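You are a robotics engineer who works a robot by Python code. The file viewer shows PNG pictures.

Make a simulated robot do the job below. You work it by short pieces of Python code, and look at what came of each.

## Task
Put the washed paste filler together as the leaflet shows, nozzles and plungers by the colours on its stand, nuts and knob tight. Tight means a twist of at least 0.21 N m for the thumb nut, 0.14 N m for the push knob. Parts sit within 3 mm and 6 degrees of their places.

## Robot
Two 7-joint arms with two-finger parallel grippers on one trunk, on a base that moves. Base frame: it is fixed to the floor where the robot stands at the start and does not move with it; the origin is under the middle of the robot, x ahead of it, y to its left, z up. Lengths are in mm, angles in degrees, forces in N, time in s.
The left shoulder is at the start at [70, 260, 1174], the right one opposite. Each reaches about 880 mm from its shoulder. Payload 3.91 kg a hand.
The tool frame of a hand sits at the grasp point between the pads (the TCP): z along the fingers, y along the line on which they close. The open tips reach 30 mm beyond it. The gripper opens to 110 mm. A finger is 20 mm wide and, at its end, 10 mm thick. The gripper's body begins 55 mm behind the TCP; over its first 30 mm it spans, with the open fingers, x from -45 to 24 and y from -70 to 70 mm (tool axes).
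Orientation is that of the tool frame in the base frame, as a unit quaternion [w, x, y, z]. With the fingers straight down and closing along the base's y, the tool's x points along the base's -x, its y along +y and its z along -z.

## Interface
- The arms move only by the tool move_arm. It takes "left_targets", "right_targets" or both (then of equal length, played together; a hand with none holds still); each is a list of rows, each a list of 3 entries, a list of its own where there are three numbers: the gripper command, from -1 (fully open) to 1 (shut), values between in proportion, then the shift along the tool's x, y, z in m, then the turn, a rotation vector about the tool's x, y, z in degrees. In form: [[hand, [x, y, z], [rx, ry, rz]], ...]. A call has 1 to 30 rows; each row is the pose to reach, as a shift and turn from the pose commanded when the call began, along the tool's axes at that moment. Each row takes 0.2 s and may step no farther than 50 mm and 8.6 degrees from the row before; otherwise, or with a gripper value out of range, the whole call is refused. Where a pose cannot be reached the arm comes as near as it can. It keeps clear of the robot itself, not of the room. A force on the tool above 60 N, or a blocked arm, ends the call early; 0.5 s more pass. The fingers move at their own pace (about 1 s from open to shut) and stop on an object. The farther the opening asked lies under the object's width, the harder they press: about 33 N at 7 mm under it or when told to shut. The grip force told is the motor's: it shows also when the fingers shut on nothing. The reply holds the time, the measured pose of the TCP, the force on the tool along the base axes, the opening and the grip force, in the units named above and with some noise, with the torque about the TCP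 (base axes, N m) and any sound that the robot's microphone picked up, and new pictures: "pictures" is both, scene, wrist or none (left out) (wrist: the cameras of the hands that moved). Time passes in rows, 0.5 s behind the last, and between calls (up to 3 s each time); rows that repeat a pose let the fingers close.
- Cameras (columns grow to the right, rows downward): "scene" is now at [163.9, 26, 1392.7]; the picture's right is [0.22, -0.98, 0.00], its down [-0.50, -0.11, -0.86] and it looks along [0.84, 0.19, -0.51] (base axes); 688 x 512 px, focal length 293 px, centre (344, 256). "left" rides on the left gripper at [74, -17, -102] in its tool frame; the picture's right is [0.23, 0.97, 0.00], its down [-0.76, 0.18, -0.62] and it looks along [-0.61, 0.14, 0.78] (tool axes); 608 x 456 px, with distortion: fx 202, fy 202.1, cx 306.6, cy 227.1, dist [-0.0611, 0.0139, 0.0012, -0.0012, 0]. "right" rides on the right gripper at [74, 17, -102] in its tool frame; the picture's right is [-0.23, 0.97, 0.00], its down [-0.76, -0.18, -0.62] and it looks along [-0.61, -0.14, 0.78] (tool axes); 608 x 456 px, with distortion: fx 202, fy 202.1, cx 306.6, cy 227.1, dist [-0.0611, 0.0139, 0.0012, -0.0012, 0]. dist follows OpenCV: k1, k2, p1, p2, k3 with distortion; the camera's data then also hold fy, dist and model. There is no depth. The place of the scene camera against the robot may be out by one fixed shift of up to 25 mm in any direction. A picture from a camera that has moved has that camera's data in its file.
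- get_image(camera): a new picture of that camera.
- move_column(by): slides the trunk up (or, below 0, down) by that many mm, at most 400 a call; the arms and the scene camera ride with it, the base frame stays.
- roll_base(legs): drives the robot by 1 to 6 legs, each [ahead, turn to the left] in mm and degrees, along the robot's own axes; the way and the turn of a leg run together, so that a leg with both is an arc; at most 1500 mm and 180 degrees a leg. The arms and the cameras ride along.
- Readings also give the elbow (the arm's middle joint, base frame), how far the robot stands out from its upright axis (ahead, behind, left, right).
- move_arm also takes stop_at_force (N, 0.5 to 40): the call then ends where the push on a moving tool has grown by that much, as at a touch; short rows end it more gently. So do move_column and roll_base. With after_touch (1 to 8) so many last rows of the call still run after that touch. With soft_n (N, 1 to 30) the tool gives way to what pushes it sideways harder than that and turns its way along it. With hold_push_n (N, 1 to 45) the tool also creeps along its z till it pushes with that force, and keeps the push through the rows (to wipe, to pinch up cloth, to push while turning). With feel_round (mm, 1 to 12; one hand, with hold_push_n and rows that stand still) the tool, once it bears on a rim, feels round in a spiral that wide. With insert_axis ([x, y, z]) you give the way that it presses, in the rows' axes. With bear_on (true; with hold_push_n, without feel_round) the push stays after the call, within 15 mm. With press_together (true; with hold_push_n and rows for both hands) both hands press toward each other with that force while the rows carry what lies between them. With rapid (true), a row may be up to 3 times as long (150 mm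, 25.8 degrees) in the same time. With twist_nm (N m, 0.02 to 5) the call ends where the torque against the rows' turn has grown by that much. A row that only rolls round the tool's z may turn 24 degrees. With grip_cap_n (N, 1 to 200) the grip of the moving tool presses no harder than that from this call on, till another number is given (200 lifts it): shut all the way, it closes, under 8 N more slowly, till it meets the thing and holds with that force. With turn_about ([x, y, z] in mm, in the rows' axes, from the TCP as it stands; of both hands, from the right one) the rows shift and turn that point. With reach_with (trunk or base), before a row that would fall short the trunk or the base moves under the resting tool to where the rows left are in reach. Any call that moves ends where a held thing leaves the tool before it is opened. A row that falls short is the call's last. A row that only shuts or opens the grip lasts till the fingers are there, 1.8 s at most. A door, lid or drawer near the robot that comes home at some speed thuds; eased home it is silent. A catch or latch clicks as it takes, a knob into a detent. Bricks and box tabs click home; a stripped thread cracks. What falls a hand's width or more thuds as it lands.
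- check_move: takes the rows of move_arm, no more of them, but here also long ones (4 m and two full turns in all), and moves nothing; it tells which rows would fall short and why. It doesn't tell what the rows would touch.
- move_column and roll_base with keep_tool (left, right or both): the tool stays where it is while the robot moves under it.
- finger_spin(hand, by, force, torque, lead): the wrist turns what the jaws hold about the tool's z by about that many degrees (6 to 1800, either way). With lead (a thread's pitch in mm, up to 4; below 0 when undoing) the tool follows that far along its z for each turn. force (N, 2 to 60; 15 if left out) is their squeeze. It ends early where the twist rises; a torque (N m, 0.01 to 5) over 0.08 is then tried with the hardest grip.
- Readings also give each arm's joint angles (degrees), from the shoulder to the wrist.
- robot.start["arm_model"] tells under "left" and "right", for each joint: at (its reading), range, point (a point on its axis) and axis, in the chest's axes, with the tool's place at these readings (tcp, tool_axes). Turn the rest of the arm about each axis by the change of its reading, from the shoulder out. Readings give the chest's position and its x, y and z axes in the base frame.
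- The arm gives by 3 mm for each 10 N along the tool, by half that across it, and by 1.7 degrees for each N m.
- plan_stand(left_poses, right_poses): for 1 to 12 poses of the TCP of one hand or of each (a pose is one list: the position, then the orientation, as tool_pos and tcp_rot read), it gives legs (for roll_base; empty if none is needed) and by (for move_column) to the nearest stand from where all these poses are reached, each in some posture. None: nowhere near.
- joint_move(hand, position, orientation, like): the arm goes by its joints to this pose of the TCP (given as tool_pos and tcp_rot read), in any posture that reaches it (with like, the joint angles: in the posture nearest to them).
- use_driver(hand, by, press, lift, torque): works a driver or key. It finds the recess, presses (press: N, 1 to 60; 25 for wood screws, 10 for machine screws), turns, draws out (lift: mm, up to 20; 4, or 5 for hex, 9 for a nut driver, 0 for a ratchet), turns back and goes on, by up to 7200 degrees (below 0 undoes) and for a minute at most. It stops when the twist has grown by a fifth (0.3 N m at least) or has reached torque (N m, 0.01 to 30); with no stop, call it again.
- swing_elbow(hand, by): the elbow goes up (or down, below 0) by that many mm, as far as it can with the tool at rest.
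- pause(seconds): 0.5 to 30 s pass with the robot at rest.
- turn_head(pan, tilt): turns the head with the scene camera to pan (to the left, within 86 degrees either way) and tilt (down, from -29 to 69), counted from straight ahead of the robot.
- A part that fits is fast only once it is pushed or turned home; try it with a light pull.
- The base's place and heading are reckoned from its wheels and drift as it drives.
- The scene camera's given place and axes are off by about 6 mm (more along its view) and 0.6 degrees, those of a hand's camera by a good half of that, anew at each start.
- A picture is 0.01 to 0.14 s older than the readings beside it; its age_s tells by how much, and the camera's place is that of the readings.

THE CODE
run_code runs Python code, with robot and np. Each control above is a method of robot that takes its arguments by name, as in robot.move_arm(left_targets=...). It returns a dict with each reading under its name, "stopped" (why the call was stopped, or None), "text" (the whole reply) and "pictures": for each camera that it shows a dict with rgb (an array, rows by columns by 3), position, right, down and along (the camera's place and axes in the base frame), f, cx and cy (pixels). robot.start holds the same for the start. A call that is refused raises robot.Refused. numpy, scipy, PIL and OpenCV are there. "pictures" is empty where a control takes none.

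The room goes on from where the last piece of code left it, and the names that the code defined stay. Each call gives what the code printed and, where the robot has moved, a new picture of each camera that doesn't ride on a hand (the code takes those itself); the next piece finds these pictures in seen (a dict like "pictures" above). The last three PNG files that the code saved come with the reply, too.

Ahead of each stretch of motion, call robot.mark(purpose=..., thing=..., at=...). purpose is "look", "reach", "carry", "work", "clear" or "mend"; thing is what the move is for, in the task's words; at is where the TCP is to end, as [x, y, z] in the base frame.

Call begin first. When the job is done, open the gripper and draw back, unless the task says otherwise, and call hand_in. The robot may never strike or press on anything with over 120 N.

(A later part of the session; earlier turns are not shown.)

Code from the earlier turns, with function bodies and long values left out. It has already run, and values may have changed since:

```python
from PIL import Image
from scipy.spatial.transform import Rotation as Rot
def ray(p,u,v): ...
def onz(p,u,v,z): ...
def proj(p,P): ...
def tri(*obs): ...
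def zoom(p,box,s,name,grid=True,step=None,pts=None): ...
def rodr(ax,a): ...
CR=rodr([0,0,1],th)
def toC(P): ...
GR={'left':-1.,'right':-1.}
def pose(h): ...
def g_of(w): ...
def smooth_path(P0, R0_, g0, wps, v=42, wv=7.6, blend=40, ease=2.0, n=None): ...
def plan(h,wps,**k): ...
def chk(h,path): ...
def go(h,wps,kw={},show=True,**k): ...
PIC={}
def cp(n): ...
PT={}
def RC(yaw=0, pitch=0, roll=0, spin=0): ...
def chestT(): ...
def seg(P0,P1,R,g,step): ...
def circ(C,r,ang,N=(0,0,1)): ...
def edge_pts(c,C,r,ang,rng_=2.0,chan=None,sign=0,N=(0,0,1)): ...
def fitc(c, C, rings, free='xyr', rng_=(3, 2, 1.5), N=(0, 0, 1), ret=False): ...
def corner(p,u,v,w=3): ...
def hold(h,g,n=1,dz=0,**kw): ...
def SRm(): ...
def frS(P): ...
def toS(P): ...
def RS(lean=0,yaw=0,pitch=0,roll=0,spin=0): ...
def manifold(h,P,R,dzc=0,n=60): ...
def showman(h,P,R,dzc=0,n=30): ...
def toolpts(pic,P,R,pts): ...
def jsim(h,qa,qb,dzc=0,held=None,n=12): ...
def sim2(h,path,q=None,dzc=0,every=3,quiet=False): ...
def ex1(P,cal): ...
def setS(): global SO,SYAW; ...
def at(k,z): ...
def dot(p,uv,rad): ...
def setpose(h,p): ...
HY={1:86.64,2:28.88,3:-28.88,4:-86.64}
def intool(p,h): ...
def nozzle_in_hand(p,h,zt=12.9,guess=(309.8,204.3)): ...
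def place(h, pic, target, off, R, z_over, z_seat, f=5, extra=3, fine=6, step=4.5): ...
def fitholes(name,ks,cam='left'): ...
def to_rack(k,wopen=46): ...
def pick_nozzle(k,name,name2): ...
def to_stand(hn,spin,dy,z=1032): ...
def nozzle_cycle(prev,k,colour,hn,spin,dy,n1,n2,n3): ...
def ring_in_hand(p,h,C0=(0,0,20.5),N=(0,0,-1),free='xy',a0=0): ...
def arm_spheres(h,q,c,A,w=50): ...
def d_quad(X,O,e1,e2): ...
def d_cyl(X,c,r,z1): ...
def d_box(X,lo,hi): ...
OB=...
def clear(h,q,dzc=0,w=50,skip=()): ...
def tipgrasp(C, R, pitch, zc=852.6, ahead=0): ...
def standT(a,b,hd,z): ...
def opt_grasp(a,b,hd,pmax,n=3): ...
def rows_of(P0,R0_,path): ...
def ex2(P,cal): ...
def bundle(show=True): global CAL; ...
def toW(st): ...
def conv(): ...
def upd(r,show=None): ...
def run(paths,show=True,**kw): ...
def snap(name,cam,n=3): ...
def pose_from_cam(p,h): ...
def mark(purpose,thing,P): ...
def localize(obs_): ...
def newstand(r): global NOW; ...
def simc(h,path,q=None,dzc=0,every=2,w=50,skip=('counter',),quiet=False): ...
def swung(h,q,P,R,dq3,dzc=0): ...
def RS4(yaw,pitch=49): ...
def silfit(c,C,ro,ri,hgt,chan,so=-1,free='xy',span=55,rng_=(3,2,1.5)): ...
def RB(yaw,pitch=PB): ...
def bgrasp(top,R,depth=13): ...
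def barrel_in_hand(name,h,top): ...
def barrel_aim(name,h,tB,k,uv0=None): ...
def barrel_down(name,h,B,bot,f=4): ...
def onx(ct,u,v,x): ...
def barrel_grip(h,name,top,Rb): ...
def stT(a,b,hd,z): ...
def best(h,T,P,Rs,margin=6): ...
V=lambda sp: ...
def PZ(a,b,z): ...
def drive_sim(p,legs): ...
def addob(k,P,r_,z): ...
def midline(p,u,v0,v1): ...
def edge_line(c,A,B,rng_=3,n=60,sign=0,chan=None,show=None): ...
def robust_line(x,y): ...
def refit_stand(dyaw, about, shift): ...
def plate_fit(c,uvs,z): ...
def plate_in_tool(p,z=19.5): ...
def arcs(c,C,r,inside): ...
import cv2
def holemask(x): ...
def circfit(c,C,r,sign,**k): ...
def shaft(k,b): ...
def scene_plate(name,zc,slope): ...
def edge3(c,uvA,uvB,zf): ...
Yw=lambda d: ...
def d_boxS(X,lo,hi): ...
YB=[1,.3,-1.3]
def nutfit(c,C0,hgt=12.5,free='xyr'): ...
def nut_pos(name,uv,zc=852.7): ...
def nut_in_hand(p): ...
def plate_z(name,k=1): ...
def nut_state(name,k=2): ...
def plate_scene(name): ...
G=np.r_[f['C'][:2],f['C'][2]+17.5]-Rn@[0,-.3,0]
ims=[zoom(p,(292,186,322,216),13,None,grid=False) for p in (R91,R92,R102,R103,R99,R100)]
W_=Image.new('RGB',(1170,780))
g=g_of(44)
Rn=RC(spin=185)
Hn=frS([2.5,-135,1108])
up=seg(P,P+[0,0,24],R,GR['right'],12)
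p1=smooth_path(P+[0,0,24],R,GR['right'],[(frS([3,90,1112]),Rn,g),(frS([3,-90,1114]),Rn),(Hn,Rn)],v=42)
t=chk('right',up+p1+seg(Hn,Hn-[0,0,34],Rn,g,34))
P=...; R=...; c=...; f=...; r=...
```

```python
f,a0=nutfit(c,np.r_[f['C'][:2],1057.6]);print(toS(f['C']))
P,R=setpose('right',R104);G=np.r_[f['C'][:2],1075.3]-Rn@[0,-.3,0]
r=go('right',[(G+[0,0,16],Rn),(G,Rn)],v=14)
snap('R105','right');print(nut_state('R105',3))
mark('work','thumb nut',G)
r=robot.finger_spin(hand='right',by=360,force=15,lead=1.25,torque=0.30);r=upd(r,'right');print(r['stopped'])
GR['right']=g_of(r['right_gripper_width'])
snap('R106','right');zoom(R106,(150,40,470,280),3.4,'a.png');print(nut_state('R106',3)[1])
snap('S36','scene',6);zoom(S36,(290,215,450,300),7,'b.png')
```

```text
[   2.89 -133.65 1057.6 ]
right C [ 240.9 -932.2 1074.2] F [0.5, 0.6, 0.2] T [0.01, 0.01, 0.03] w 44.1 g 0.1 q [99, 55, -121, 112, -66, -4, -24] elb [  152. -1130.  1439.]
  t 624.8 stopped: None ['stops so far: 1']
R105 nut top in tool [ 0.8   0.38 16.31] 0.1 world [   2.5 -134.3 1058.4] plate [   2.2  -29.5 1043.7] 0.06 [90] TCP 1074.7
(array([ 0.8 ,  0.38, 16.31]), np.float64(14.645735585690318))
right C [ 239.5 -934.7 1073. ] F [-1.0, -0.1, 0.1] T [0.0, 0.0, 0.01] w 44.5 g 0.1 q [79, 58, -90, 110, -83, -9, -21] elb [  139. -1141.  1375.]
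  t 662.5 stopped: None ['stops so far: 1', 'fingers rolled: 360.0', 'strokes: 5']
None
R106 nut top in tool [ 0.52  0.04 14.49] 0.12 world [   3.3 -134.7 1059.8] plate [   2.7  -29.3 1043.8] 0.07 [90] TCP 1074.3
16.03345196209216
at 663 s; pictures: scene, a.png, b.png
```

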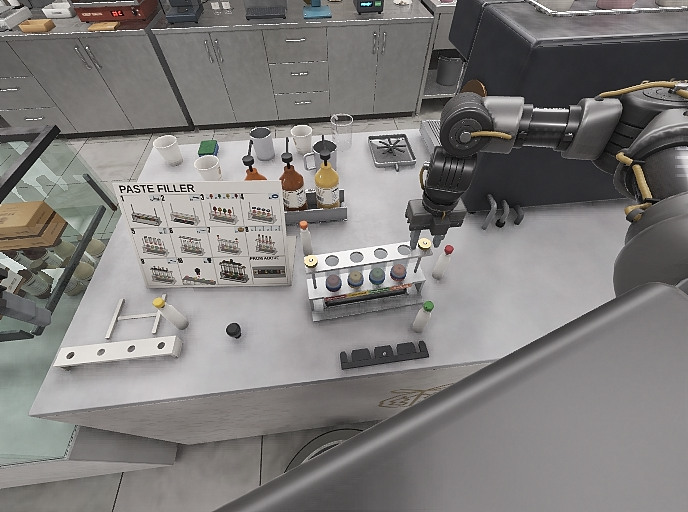

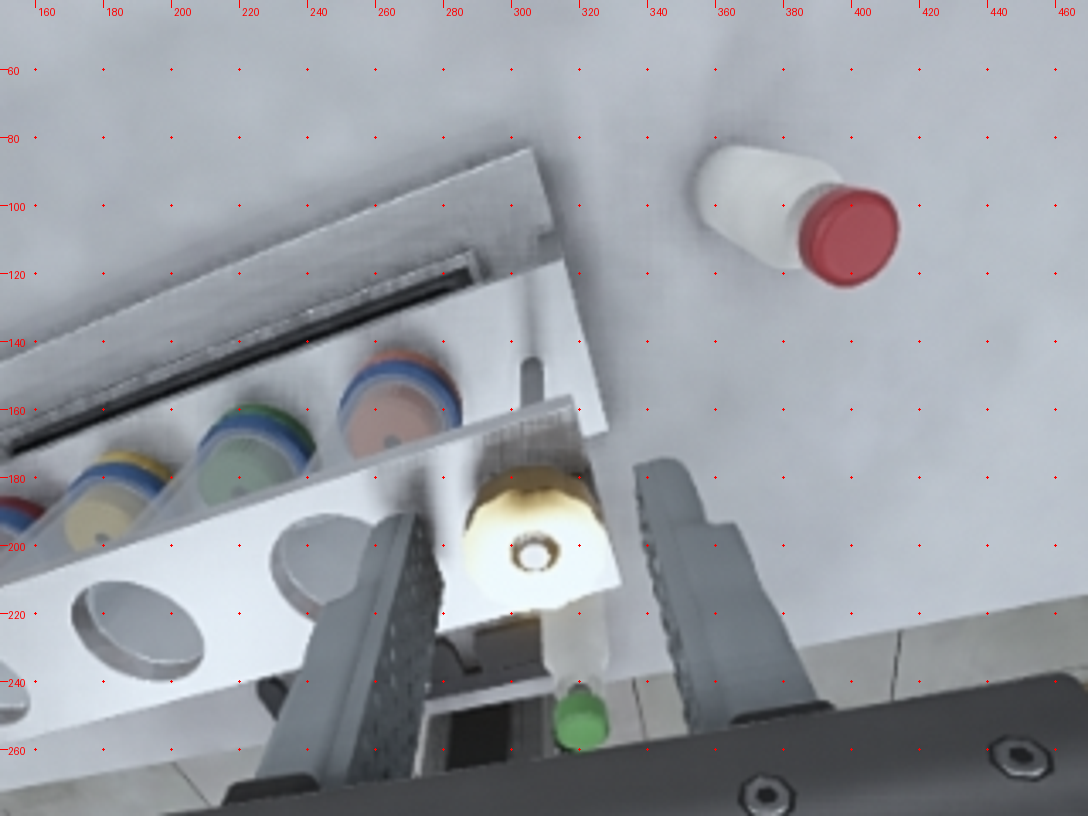

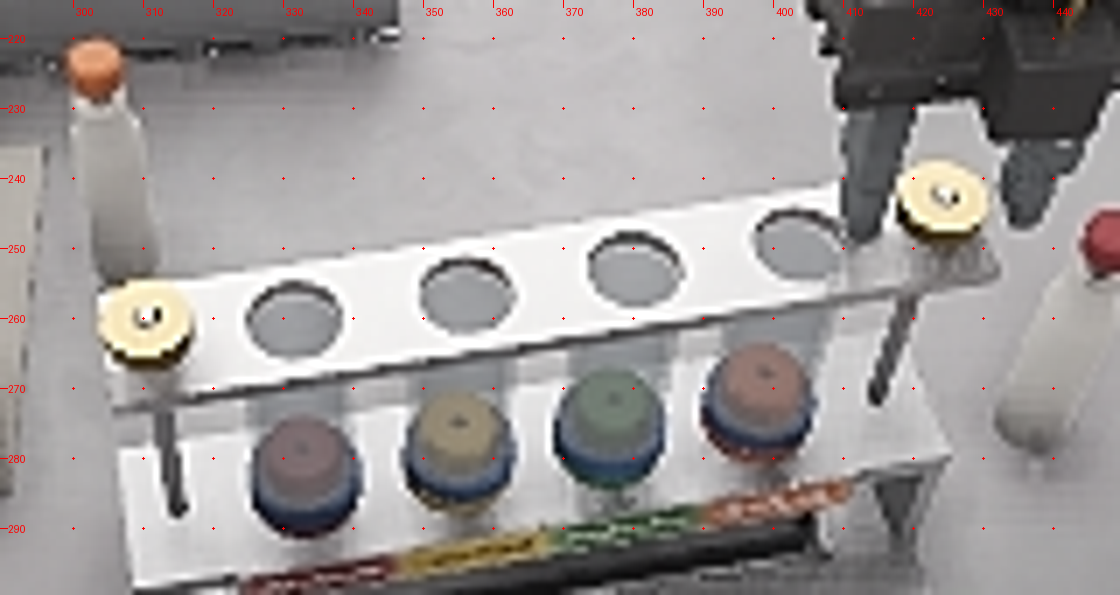

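```python
print(r['text'][-330:])
snap('R106','right',12)
ims=[zoom(p,(282,172,332,222),7.8,None,grid=False) for p in (R100,R105,R106)]+[zoom(p,(292,186,322,216),13,None,grid=False) for p in (R100,R105,R106)]
W_=Image.new('RGB',(1170,780));[W_.paste(im,(390*(k%3),390*(k//3))) for k,im in enumerate(ims)];W_.save('a.png')
for n in ('R100','R104','R105','R106'):
    p=PIC[n][0];ct=intool(p,'right');z_=50 if n=='R104' else 16.5
    f2=fitc(ct,[0,-.4,z_],[dict(r=4.9,chan=[1,1,1],sign=1,ang=np.r_[np.arange(40,130,5.),np.arange(230,321,5.)])],free='xy',N=(0,0,-1),rng_=(2,1.5))
    pf=fitc(ct,f2['C']+[0,0,-1],[dict(r=2.95,chan=[0,0,1],sign=-1)],free='xy',N=(0,0,-1),rng_=(2,1.5,1.2))
    o=np.array(ct['position']);d=pf['C']-o;zz=o[2]+d[2]*(f2['C'][0]-o[0])/d[0]
    print(n,f2['C'].round(2),round(f2['mad'],2),'post sticks out',round(f2['C'][2]-zz,2),round(pf['mad'],2),pf['n'])
```

```text
trunk travel left (down, up): [-928.0, 12.0]
robot x, y, heading: [325.9, -201.6, 29.8]
stands out: [538.0, 284.0, 569.0, 636.0]
chest position: [324.5, -208.9, 1418.1]
chest axes: [[0.868, 0.4966, -0.0002], [-0.4966, 0.868, 0.0], [0.0002, 0.0, 1.0]]
head pan, tilt: [-24.1, 54.0]
stops so far: 1
fingers rolled: 360.0
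strokes: 5
R100 [-0.14 -0.42 16.5 ] 0.05 post sticks out 1.3 0.13 [90]
R104 [ 0.8  -0.54 50.  ] 0.05 post sticks out 1.31 0.12 [90]
R105 [ 0.54  0.36 16.5 ] 0.08 post sticks out 1.4 0.16 [90]
R106 [-0.57 -0.22 16.5 ] 0.1 post sticks out 1.08 0.14 [90]
at 663 s; pictures: a.png
```

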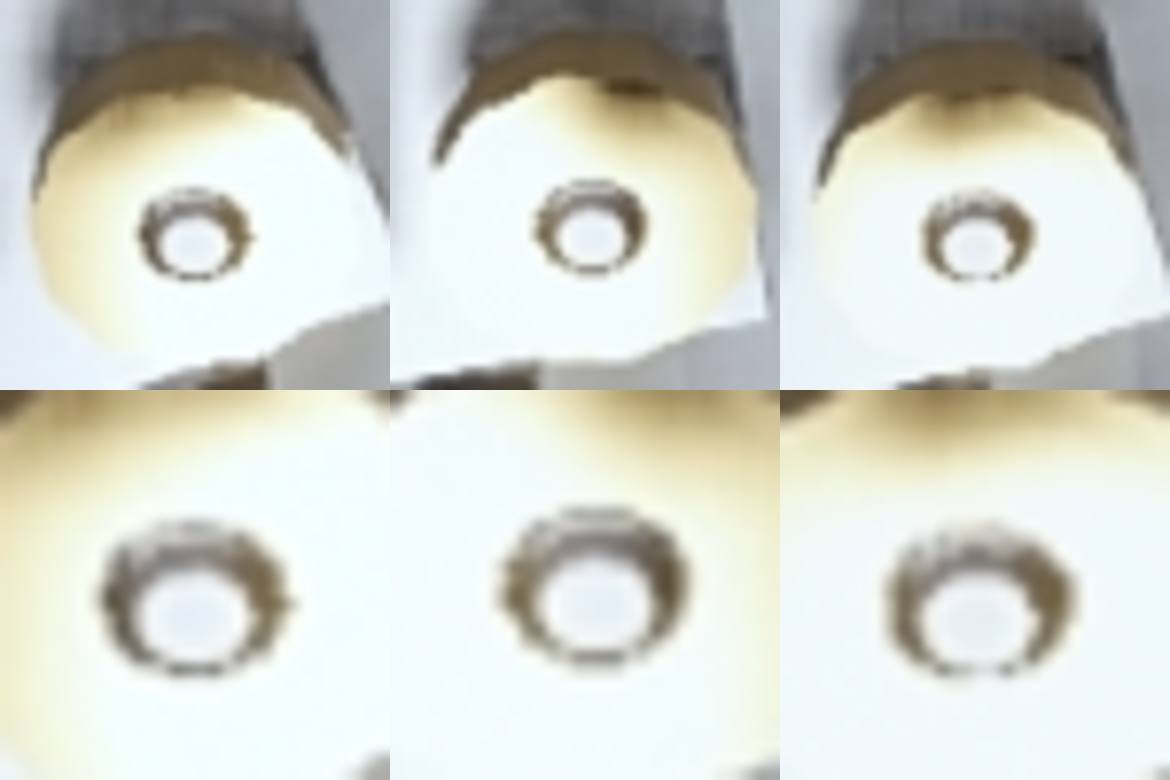

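```python
mark('work','thumb nut',pose('right')[0])
r=run({'right':[(*pose('right'),g_of(15))]},grip_cap_n=200)
P,R=pose('right');g=GR['right']
r=run({'right':[(P,R@rodr([0,0,1],np.radians(a)),g) for a in np.arange(1.5,45.1,1.5)]},twist_nm=0.28)
print(r['stopped'],np.degrees(Rot.from_matrix(R.T@pose('right')[1]).as_rotvec()))
```

```text
right C [ 239.7 -934.8 1072.9] F [0.3, -0.9, 0.7] T [-0.02, -0.04, -0.05] w 27.1 g 33.1 q [79, 58, -90, 110, -83, -9, -21] elb [  139. -1141.  1375.]
  t 663.3 stopped: None ['stops so far: 1']
right C [ 240.8 -933.8 1072. ] F [-0.3, -1.7, 0.0] T [0.04, -0.08, -0.37] w 27.2 g 33.0 q [79, 58, -90, 110, -83, -9, -19] elb [  142. -1143.  1374.]
  t 664.4 stopped: stopped in row 3 (right hand): the torque grew by the amount asked; the commanded pose is now the measured one ['stops so far: 1']
stopped in row 3 (right hand): the torque grew by the amount asked; the commanded pose is now the measured one [-0.11 -0.13  1.61]
at 664 s; pictures: scene
```

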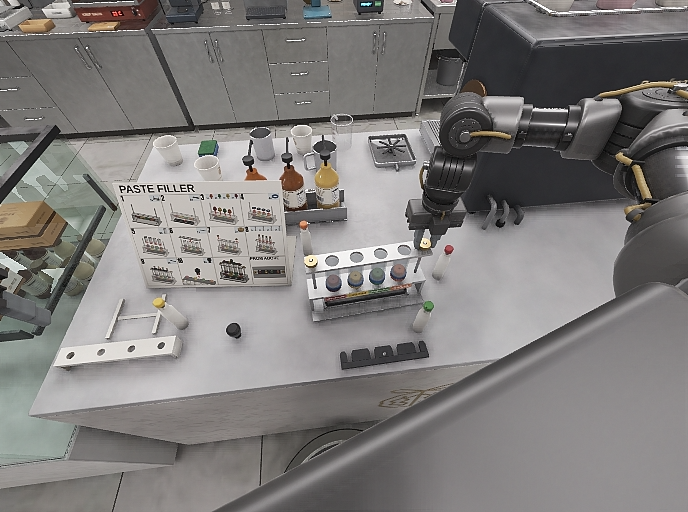

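```python
mark('clear','thumb nut',pose('right')[0]+[0,0,25])
r=run({'right':[(*pose('right'),g_of(42))]})
def leafview(name,file,s=2.6):
    c=cp(name);TL,TR,BL=PT['lTL'],PT['lTR'],PT['lBL'];ex=(TR-TL);ey=(BL-TL);W_,H_=int(np.linalg.norm(ex)*s),int(np.linalg.norm(ey)*s)
    xx,yy=np.meshgrid(np.linspace(-.02,1.02,W_),np.linspace(-.02,1.02,H_));X=TL+xx[...,None]*ex+yy[...,None]*ey
    uv=proj(c,X.reshape(-1,3)).reshape(H_,W_,2).astype(np.float32);im=cv2.remap(c['rgb'],uv[...,0],uv[...,1],cv2.INTER_CUBIC)
    if file: Image.fromarray(im).save(file)
    return im
sc=[]
for n in PIC:
    try:
        c=cp(n);ctr=PT['lTL']+.6*(PT['lTR']-PT['lTL'])+.7*(PT['lBL']-PT['lTL']);ex=(PT['lTR']-PT['lTL'])/420;ey=(PT['lBL']-PT['lTL'])/300
        if (ctr-c['position'])@np.array(c['along'])<20 or (ctr-c['position'])@np.cross(ex,ey)<0 and False: continue
        u=proj(c,np.array([ctr,ctr+ex,ctr+ey]));a,b=u[1]-u[0],u[2]-u[0];H_,W_=c['rgb'].shape[:2]
        if 30<u[0,0]<W_-30 and 30<u[0,1]<(H_-30 if PIC[n][1]=='scene' else 250): sc.append((round(a[0]*b[1]-a[1]*b[0],2),n))
    except Exception as e: pass
print(sorted(sc)[::-1][:10]);leafview(sorted(sc)[-1][1],'a.png');leafview(sorted(sc)[-2][1],'b.png')
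zoom(R77,(50,20,200,130),7,'c.png')
```

```text
right C [ 239.3 -934.3 1073.6] F [0.1, 0.7, -0.1] T [0.01, 0.0, 0.0] w 42.2 g 0.0 q [79, 58, -90, 110, -83, -9, -19] elb [  139. -1143.  1372.]
  t 664.9 stopped: None ['stops so far: 1']
[(np.float64(1.65), 'R85'), (np.float64(1.02), 'L63'), (np.float64(0.61), 'R93'), (np.float64(0.42), 'R102'), (np.float64(0.34), 'R101'), (np.float64(0.29), 'R72'), (np.float64(0.25), 'S21'), (np.float64(0.25), 'S2'), (np.float64(0.22), 'S19'), (np.float64(0.21), 'L50')]
at 665 s; pictures: scene, a.png, b.png, c.png
```

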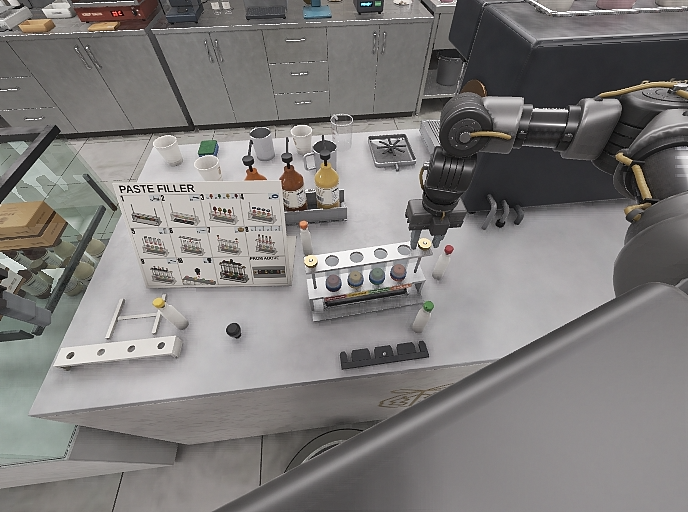

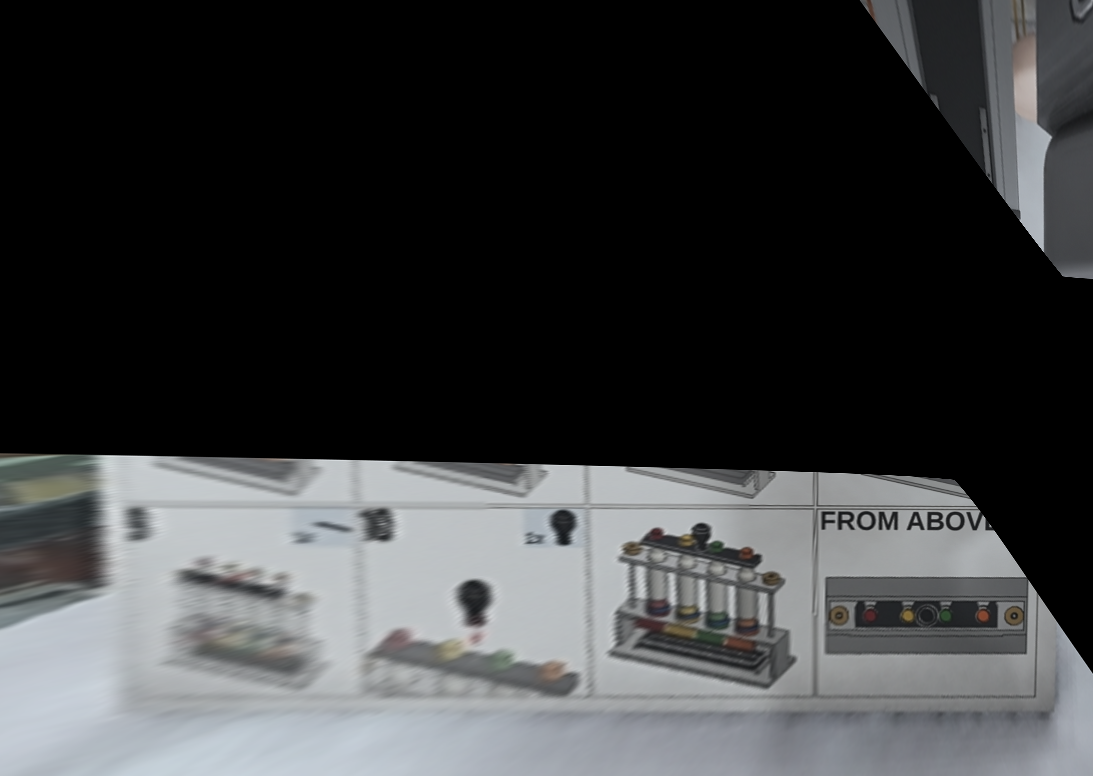

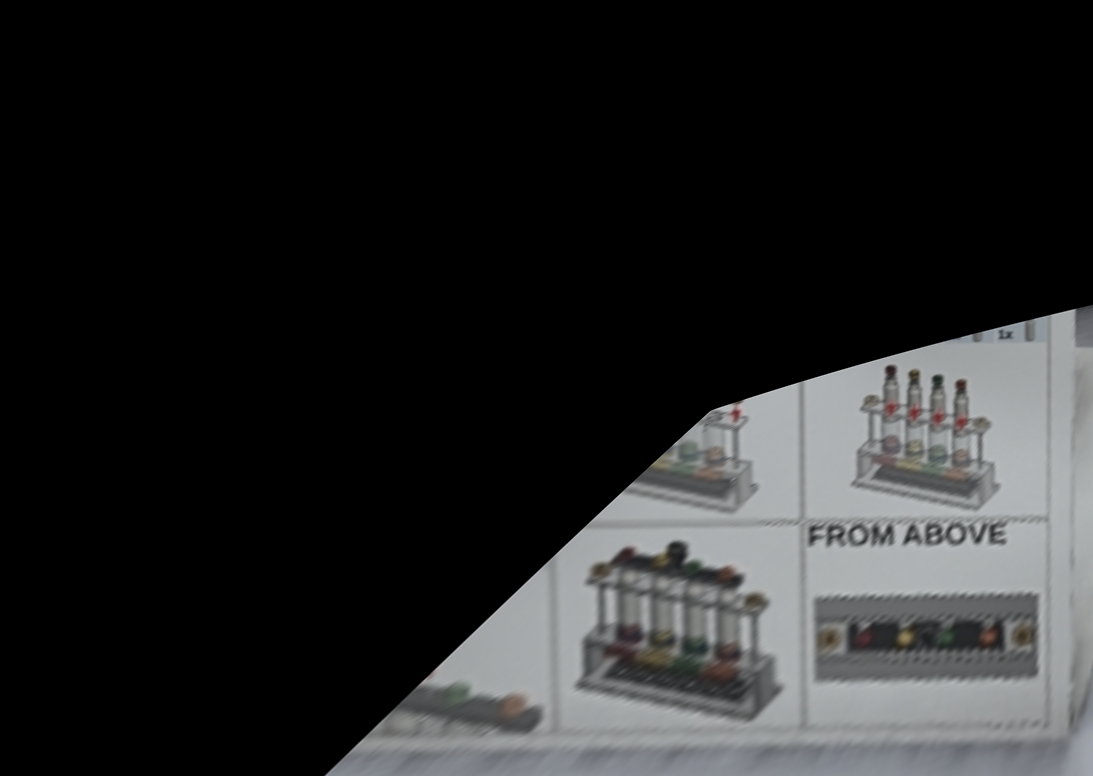

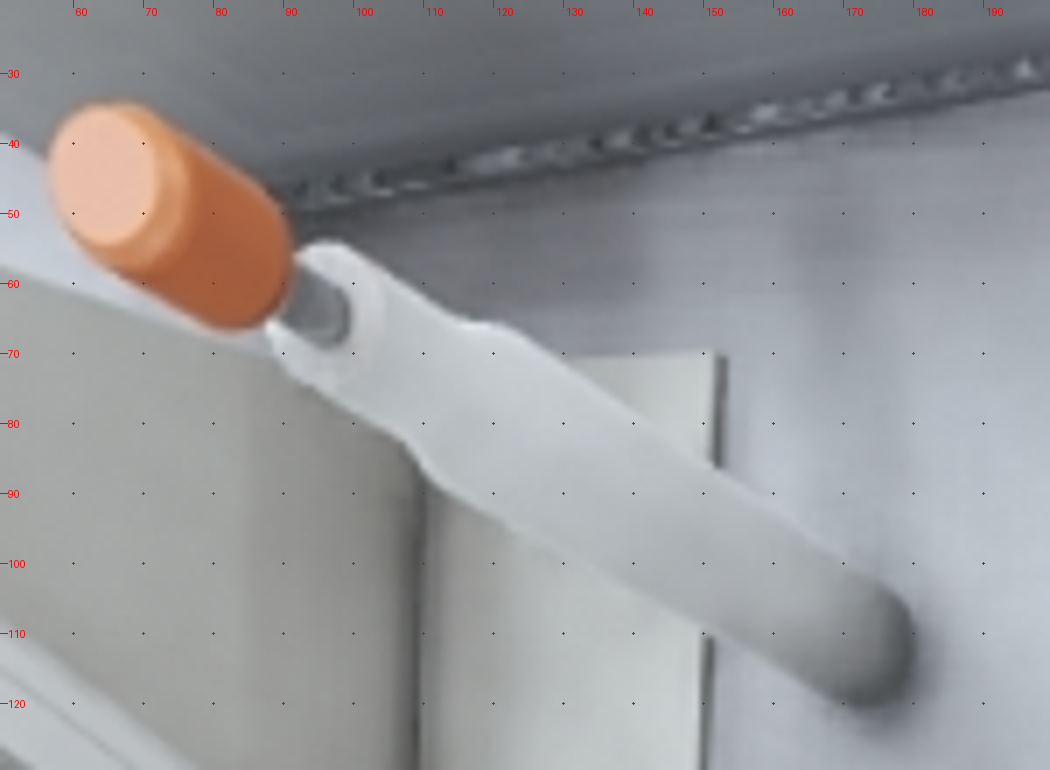

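```python
c=cp('R77');X,res=tri((c,64.5,44.8),(cp('R74'),205,165.5),(cp('R70'),101.5,198.5));print(toC(X),res)
top=onz(c,64.5,44.8,X[2]);o=np.array(c['position']);dh=(o-top)*[1,1,0];dh/=np.linalg.norm(dh);side=np.cross([0,0,1],dh)
def zr(uv,r_):
    oo,d=ray(c,*uv);t=((top+dh*r_-oo)@dh)/(d@dh);return (oo+d*t)[2].round(1)
def rad(uv):
    oo,d=ray(c,*uv);n=np.cross(d,[0,0,1]);n/=np.linalg.norm(n);t=((top-oo)[:2]@d[:2])/(d[:2]@d[:2]);return abs((top-oo)@n).round(2),(oo+d*t)[2].round(1)
print('cap',rad((81,42)),rad((70,60.5)),'neck',rad((96,59.5)),rad((92,66.5)),'collar',rad((106,59.5)),rad((99,77.3)),'body',rad((135,74.5)),rad((124,96)),rad((165,96)),rad((155,113)))
print('chamfer',zr((76,51),11),'cap bottom',zr((90,60),11),'neck bottom',zr((99,66),4.5),'collar top',zr((104,68.5),11),'foot',zr((179,116),15))
print('shoulder',rad((116,65.5)),rad((121,66)),rad((108,83)),rad((111.5,88)))
zoom(R85,(0,0,240,260),4,'a.png',grid=False)
zoom(R93,(360,170,480,240),9,'b.png')
zoom(R80,(410,20,520,200),6,'c.png')
```

```text
[ 400.5  -646.56  986.54] [1.61 1.76 0.63]
cap (np.float64(11.27), np.float64(977.8)) (np.float64(10.59), np.float64(980.4)) neck (np.float64(4.52), np.float64(963.1)) (np.float64(4.32), np.float64(964.1)) collar (np.float64(10.58), np.float64(955.8)) (np.float64(10.84), np.float64(955.6)) body (np.float64(15.01), np.float64(924.3)) (np.float64(16.04), np.float64(925.9)) (np.float64(13.49), np.float64(875.5)) (np.float64(16.46), np.float64(878.5))
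chamfer 984.9 cap bottom 973.9 neck bottom 961.8 collar top 961.4 foot 852.3
shoulder (np.float64(11.19), np.float64(945.6)) (np.float64(14.0), np.float64(941.2)) (np.float64(11.47), np.float64(946.2)) (np.float64(14.7), np.float64(941.3))
at 665 s; pictures: a.png, b.png, c.png
```

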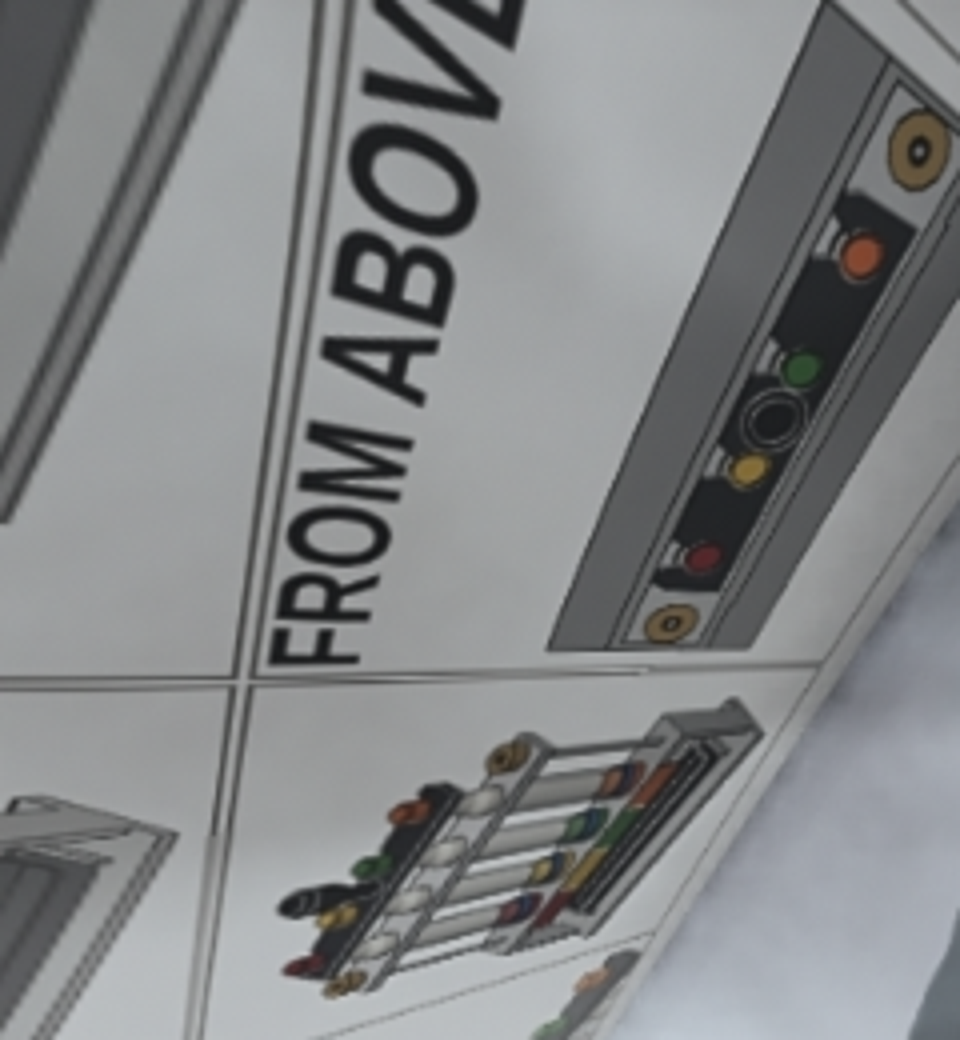

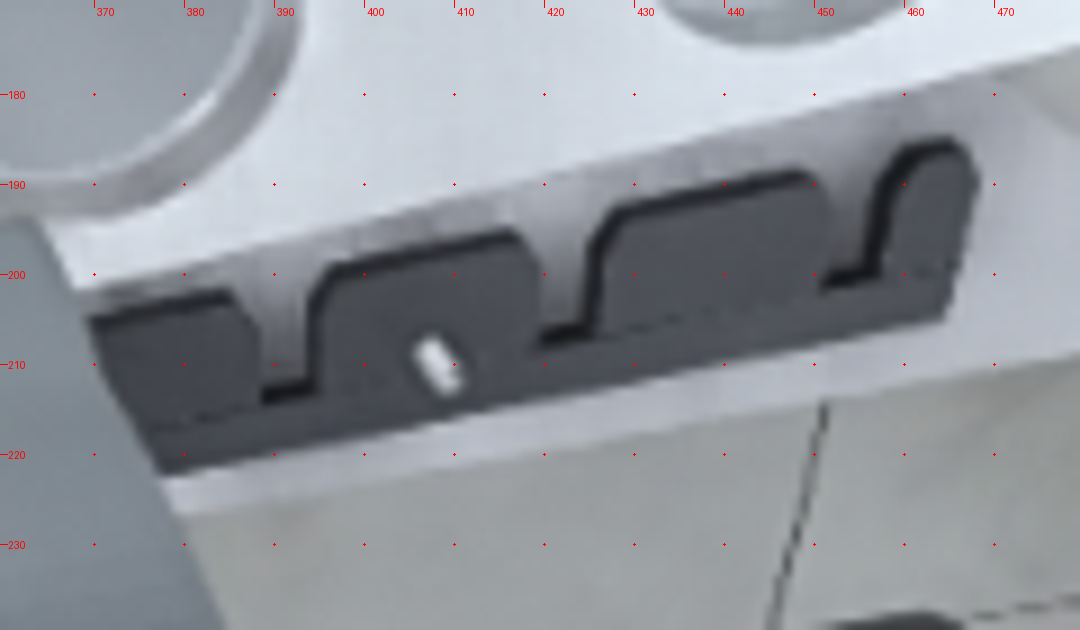

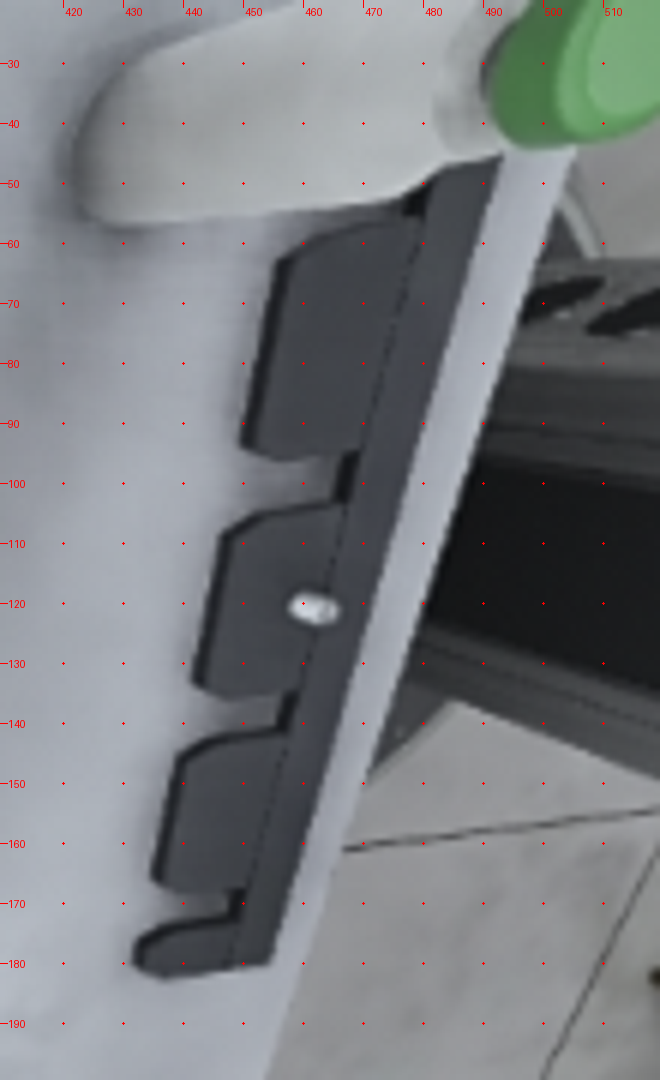

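```python
addob('nutL',PT['pLt'],15,1058);addob('nutR',PT['pRt'],15,1058)
c0,A0_=chestT();T=(c0,A0_)
def pg(top,R): return bgrasp(top,R,depth=15)
for pit in (20,27,35):
    print('pitch',pit)
    for n,h,tops,yaws in (('pR','right',[at('pR',986.5)],(0,15,30)),('h1','right',[at('h1',1190),at('h1',1096.5)],(10,25)),('pG','right',[at('pG',986.5),at('pG',1150)],(0,30,60,85)),('h3','right',[at('h3',1190),at('h3',1096.5)],(10,25,40)),
        ('pO','right',[at('pO',986.5)],(10,25,40)),('h4','right',[at('h4',1190),at('h4',1096.5)],(10,25,40)),('pY','left',[at('pY',986.5)],(-10,10,25)),('h2','left',[at('h2',1190),at('h2',1096.5)],(-15,-30,-45))):
        print('  ',n,[(y,max(best(h,T,pg(t_,RB(y,pit)),[RB(y,pit)],margin=4)[0] for t_ in tops)) for y in yaws])
```

```text
pitch 20
   pR [(0, 0.0), (15, 0.0), (30, 0.0)]
   h1 [(10, 0.0), (25, 0.0)]
   pG [(0, 73.3), (30, 60.6), (60, 34.6), (85, 10.3)]
   h3 [(10, 0.0), (25, 0.0), (40, 0.0)]
   pO [(10, 0.0), (25, 0.0), (40, 0.0)]
   h4 [(10, 0.0), (25, 0.0), (40, 0.0)]
   pY [(-10, 0.0), (10, 0.0), (25, 0.0)]
   h2 [(-15, 45.0), (-30, 30.4), (-45, 20.1)]
pitch 27
   pR [(0, 0.0), (15, 0.0), (30, 0.0)]
   h1 [(10, 0.0), (25, 0.0)]
   pG [(0, 90.1), (30, 70.4), (60, 34.8), (85, 3.3)]
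   h3 [(10, 0.0), (25, 0.0), (40, 0.0)]
   pO [(10, 0.0), (25, 0.0), (40, 0.0)]
   h4 [(10, 0.0), (25, 0.0), (40, 0.0)]
   pY [(-10, 0.0), (10, 0.0), (25, 0.0)]
   h2 [(-15, 34.0), (-30, 13.3), (-45, 0.0)]
pitch 35
   pR [(0, 0.0), (15, 0.0), (30, 0.0)]
   h1 [(10, 0.0), (25, 0.0)]
   pG [(0, 105.5), (30, 74.6), (60, 28.6), (85, 0.0)]
   h3 [(10, 9.2), (25, 4.5), (40, 0.0)]
   pO [(10, 0.0), (25, 0.0), (40, 0.0)]
   h4 [(10, 12.8), (25, 3.1), (40, 0.0)]
   pY [(-10, 0.0), (10, 0.0), (25, 0.0)]
   h2 [(-15, 23.3), (-30, 0.0), (-45, 0.0)]
at 665 s; pictures: none, as the robot has not moved
```

```python
c=cp('R106');pR=onz(c,399.5,109.3,986.5);print(toC(pR))
def carry_check(path,tBot,skip=(),r_=15.3,n=5):
    # clearance of the held plunger (as spheres along its body) to the obstacles
    worst=(999,)
    for Pp,Rr,g in path:
        B=Pp+Rr@tBot;X=np.array([toC(B+[0,0,h_]) for h_ in np.linspace(r_*.6,75,n)])
        for k,f in OB.items():
            if k in skip or k=='counter': continue
            worst=min(worst,(round(float((f(X)-r_).min())),k,toC(B).round().tolist()))
    return worst
PP=25
P,R=pose('right');Rb=RB(32,PP);Gb=pg(pR,Rb);Hb=Gb+[0,0,46]
p1=smooth_path(P+[0,0,24],R,0,[(P+CR@[12,-45,38],RB(18,12)),(Hb+[0,0,25],Rb),(Hb,Rb)],v=30)
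q,e,mc=simc('right',p1+seg(Hb,Gb,Rb,0,15),w=38,skip=('counter','pR'),every=2);print(len(p1),e,mc)
tBot=Rb.T@(pR-[0,0,134.2]-Gb)
Rh=RB(22,PP);Gh=frS([2.5,HY[1]+.7,962.3])-Rh@tBot;Hh=Gh+[0,0,92]
p2=smooth_path(Gb,Rb,0,[(Gb+CR@[3,0,70],Rb),(Gb+CR@[45,60,190],Rb),(Hh+CR@[55,-110,18],Rh),(Hh+CR@[10,-10,8],Rh),(Hh,Rh)],v=40)
print(simc('right',p2+seg(Hh,Gh,Rh,0,30),q=q,w=22,skip=('counter','pR'),every=3));print(carry_check(p2,tBot,('pR',)))
```

```text
[  266.97 -1021.93   986.5 ]
0 [ 240. -938. 1099.] err 0.0 [ 85.  59. -94. 113. -83.  -7. -19.] elb [  139. -1148.  1395.] [(16, 'nutR', 'finger'), (21, 'postR', 'finger')]
2 [ 246. -961. 1106.] err 0.0 [ 85.  65. -93. 116. -80. -11. -32.] elb [  114. -1177.  1399.] [(22, 'nutR', 'finger'), (23, 'postR', 'finger')]
4 [ 254. -990. 1094.] err 0.0 [ 81.  74. -94. 117. -68. -17. -53.] elb [   73. -1215.  1395.] [(17, 'nutR', 'finger'), (26, 'postR', 'finger')]
6 [  261. -1019.  1054.] err 0.0 [ 73.  80. -97. 113. -45. -18. -79.] elb [   32. -1242.  1387.] [(33, 'plate', 'finger'), (36, 'nutR', 'finger')]
8 [  263. -1025.  1028.] err 0.0 [ 69.  80. -99. 110. -37. -17. -85.] elb [   30. -1242.  1379.] [(41, 'plate', 'finger'), (42, 'nutR', 'finger')]
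10 [  263. -1025.  1005.] err 0.0 [  66.   79. -101.  108.  -33.  -18.  -86.] elb [   36. -1237.  1371.] [(40, 'nutR', 'housing'), (44, 'plate', 'housing')]
12 [  263. -1025.   982.] err 0.0 [  63.   77. -102.  105.  -28.  -18.  -88.] elb [   43. -1231.  1360.] [(35, 'plate', 'housing'), (38, 'nutR', 'housing')]
9 0.0 (16, 'nutR', 'finger')
0 [  263. -1025.   992.] err 0.0 [  65.   77. -101.  106.  -30.  -17.  -87.] elb [   40. -1234.  1365.] [(37, 'plate', 'housing'), (38, 'nutR', 'housing')]
3 [  278. -1007.  1088.] err 0.0 [ 77.  80. -94. 114. -50. -16. -77.] elb [   37. -1239.  1394.] [(42, 'plate', 'finger'), (43, 'nutR', 'finger')]
6 [ 302. -949. 1171.] err 0.0 [ 89.  72. -89. 117. -68. -13. -61.] elb [   84. -1207.  1416.] [(99, 'nutR', 'finger'), (105, 'postR', 'finger')]
9 [ 280. -846. 1197.] err 0.0 [ 94.  55. -90. 125. -80. -18. -28.] elb [  157. -1124.  1436.] [(134, 'plate', 'finger'), (137, 'nutR', 'finger')]
12 [ 239. -744. 1193.] err 0.0 [ 99.  35. -97. 128. -83. -21.  -3.] elb [  206. -1006.  1464.] [(120, 'nutL', 'finger'), (125, 'postL', 'finger')]
15 [ 221. -714. 1161.] err 0.0 [  96.   29. -101.  127.  -82.  -25.    3.] elb [ 216. -963. 1450.] [(80, 'nutL', 'finger'), (84, 'postL', 'finger')]
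18 [ 221. -714. 1092.] err 0.0 [  87.   29. -104.  122.  -77.  -35.   -3.] elb [ 216. -963. 1394.] [(15, 'nutL', 'finger'), (24, 'postL', 'finger')]
(array([  87.18,   28.67, -104.16,  122.05,  -76.87,  -35.25,   -2.82]), np.float64(0.0), (15, 'nutL', 'finger'))
(7, 'plate', [226.0, -712.0, 1054.0])
at 665 s; pictures: none, as the robot has not moved
```

```python
CH={'R':[1,-.5,-.5],'O':[1,0,-1],'G':[-.6,1,-.4],'Y':[.5,.5,-1]}
def capfit(name,top,col,free='xy',rng_=(4,2.5,1.5)):
    c=cp(name);d=np.array(c['position'])-top;a0=np.degrees(np.arctan2(d[1],d[0]))
    f=fitc(c,top,[dict(r=11,dz=-1.8,chan=CH[col],sign=-1,ang=np.arange(95,266,4.)+a0),dict(r=11,dz=-13.5,chan=CH[col],sign=-1,ang=np.arange(-85,86,4.)+a0)],free=free,rng_=rng_)
    print('cap',toC(f['C']).round(2),f['r'].round(2),round(f['mad'],2),f['n']);return f
P,R=setpose('right',R106) if False else pose('right');g=g_of(38)
up=seg(P,P+[0,0,24],R,GR['right'],12)
p1=smooth_path(P+[0,0,24],R,GR['right'],[(P+CR@[12,-45,40],RB(18,12),g),(Hb+[0,0,25],Rb),(Hb,Rb)],v=30)
t=chk('right',up+p1+seg(Hb,Gb,Rb,g,46));print(t)
if t.startswith('every'):
    r=run({'right':up},show=False)
    mark('reach','red plunger',Gb);r=run({'right':p1})
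    snap('R107','right');f=capfit('R107',pR,'R');zoom(R107,(250,130,370,250),8,'a.png',pts=f['out'])
```

```text
every row is in reach
right C [  262.1 -1023.7  1027.3] F [-0.7, -0.4, -0.2] T [0.0, 0.01, -0.03] w 37.9 g 0.0 q [75, 80, -107, 110, -35, -17, -84] elb [   34. -1238.  1388.]
  t 667.9 stopped: None ['stops so far: 1']
cap [  265.   -1024.03   986.5 ] [11. 11.] 0.33 [43, 41]
at 668 s; pictures: scene, a.png
```

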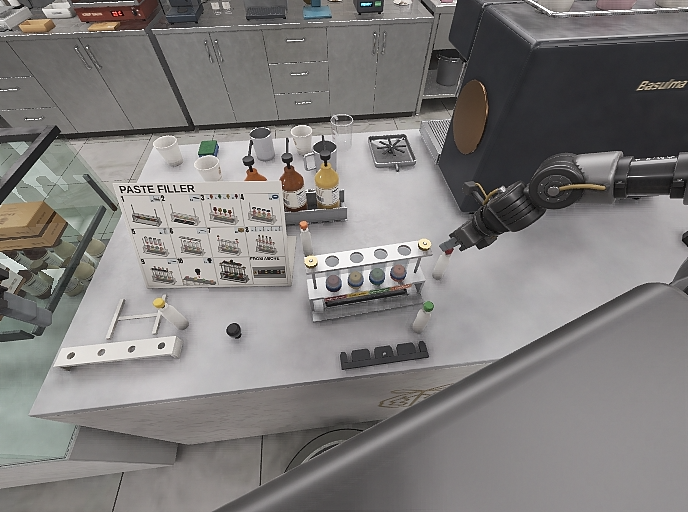

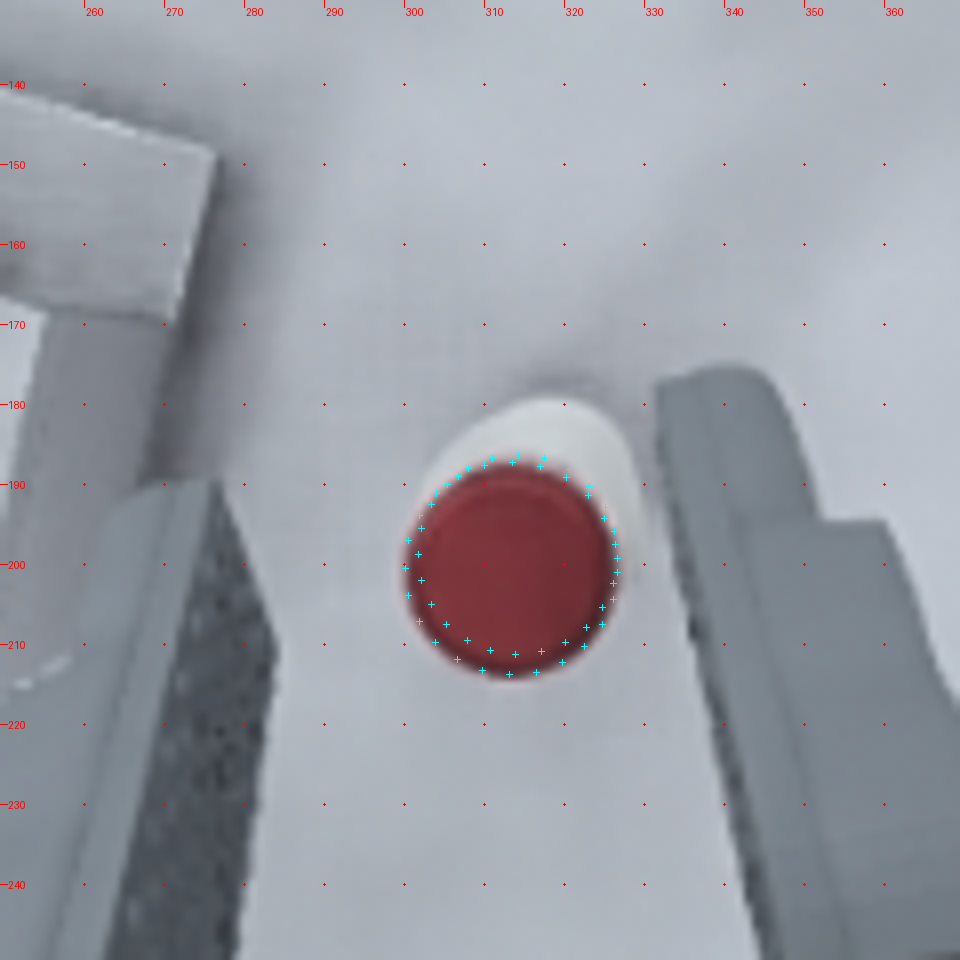

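```python
def plunger_grip(h,name,top,Rb,col,nm2,thing):
    P,R=setpose(h,PIC[name][0]);Gb=pg(top,Rb)-Rb@[0,-.35 if h=='right' else 0,0];mark('reach',thing,Gb)
    go(h,[(Gb+[0,0,22],Rb),(Gb,Rb)],v=14,show=False)
    r=run({h:[(*pose(h),g_of(10))]},grip_cap_n=18)
    p=snap(nm2,h);P,R=pose_from_cam(p,h);f=capfit(nm2,top,col)
    Rm=Rot.from_matrix([R,pose(h)[1],Rb]).mean().as_matrix()
    tT=R.T@(f['C']-P);tB=tT-Rm.T@[0,0,134.2];print('in hand',tT.round(2),tB.round(2));return tT,tB
pR=f['C'];tT,tBot=plunger_grip('right','R107',pR,Rb,'R','R108','red plunger')
c=cp('R108');P,R=pose_from_cam(R108,'right')
o=np.vstack([proj(c,circ(P+R@tBot+[0,0,dz],r_,np.radians(np.arange(0,360,15.)))) for dz,r_ in((1.5,15.3),(89,15.3))])
zoom(R108,(265,160,355,240),11,'a.png',pts=o)
Rh=RB(22,PP);Gh=frS([2.5,HY[1]+.7,962.3])-Rh@tBot;Hh=Gh+[0,0,92]
P,R=pose('right')
p2=plan('right',[(P+CR@[3,0,70],Rb),(P+CR@[45,60,190],Rb),(Hh+CR@[55,-110,18],Rh),(Hh+CR@[10,-10,8],Rh),(Hh,Rh)],v=38)
print(chk('right',p2+seg(Hh,Gh,Rh,GR['right'],46)),carry_check(p2,tBot,('pR',)))
```

```text
right C [  262.8 -1026.8   983.9] F [-0.4, 0.0, 0.8] T [0.02, 0.04, 0.01] w 23.6 g 15.9 q [69, 77, -109, 105, -27, -17, -88] elb [   43. -1228.  1370.]
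  t 670.7 stopped: None ['stops so far: 1']
cap [  266.1  -1024.74   986.5 ] [11. 11.] 0.23 [12, 40]
in hand [ 5.72 -0.74 -2.01] [-50.78  -0.68 119.71]
every row is in reach (7, 'plate', [226.0, -712.0, 1054.0])
at 671 s; pictures: scene, a.png
```

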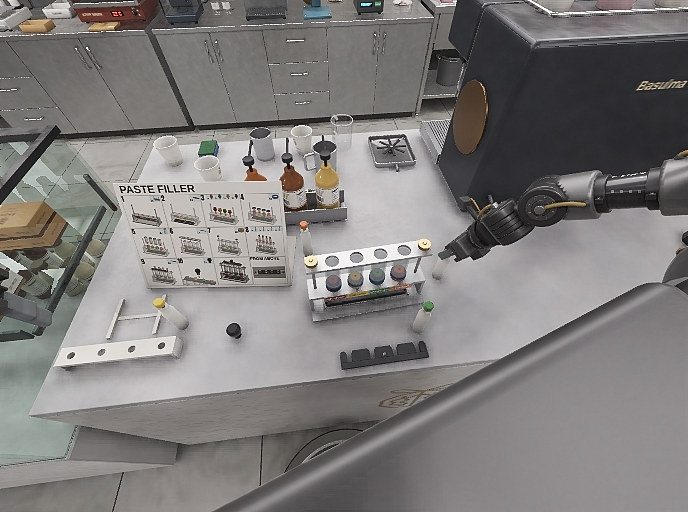

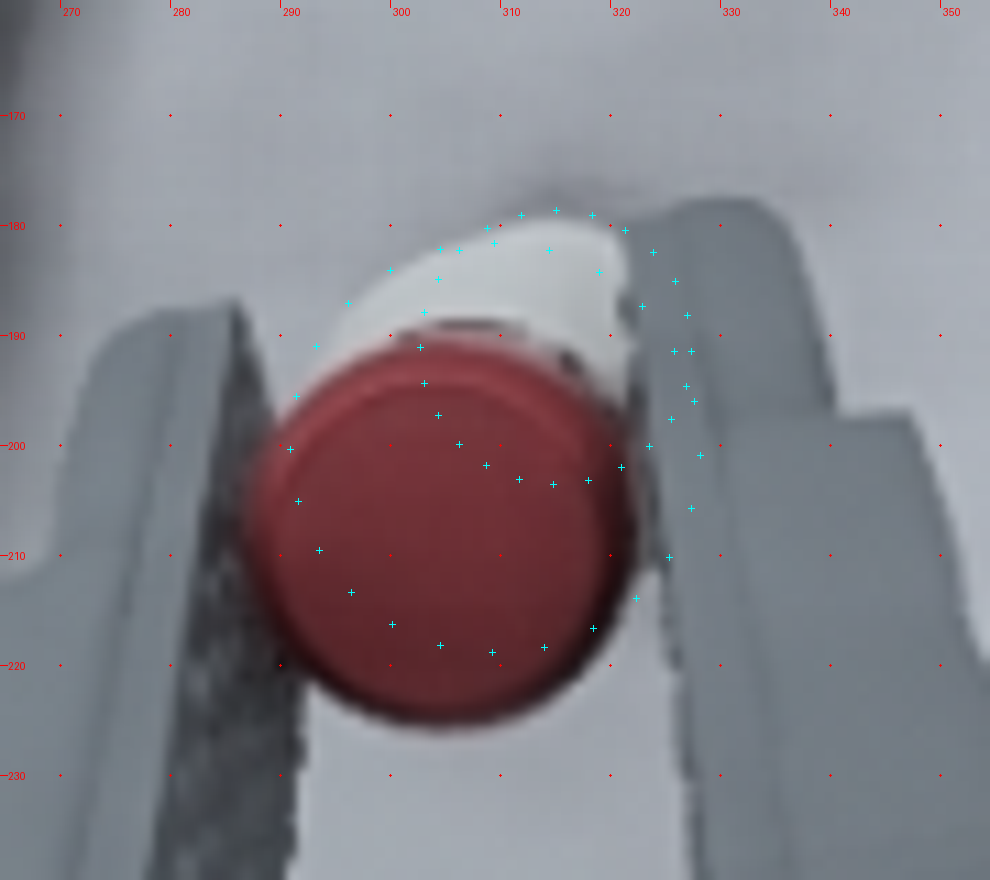

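```python
mark('carry','red plunger',Gh)
r=run({'right':p2})
snap('R109','right');c=cp('R109');P,R=pose_from_cam(R109,'right')
def holes_fit(name,ks,z=None,b0=(2.5,.7)):
    c=cp(name);H={}
    for k in ks:
        f=fitc(c,frS([b0[0],HY[k]+b0[1],z or 1042.5]),[dict(r=16.22,chan=[1,1,1],sign=1)],free='xy' if z else 'xyz',rng_=(4,2.5,1.5));H[k]=f['C'];print(' hole',k,toS(f['C']).round(2),round(f['mad'],2),f['n'])
    return H
H=holes_fit('R109',(2,3,4));bot=P+R@tBot;print('foot',toS(bot))
o=np.vstack([proj(c,circ(bot+[0,0,1.5],15.3,np.radians(np.arange(0,360,15.))))])
zoom(R109,(250,140,430,240),6,'a.png',pts=o)
snap('S37','scene',6);zoom(S37,(290,205,450,300),7,'b.png')
```

```text
right C [ 219.2 -714.7 1182.9] F [-0.2, 0.2, -0.5] T [-0.04, 0.01, -0.05] w 23.6 g 15.7 q [108, 27, -114, 129, -70, -22, 5] elb [ 202. -953. 1518.]
  t 674.2 stopped: None ['stops so far: 1']
 hole 2 [   0.87   28.98 1042.18] 0.12 [89]
 hole 3 [   0.46  -27.73 1044.48] 0.07 [90]
 hole 4 [   0.12  -85.19 1044.36] 0.06 [90]
foot [  -0.51   87.2  1054.97]
at 674 s; pictures: scene, a.png, b.png
```

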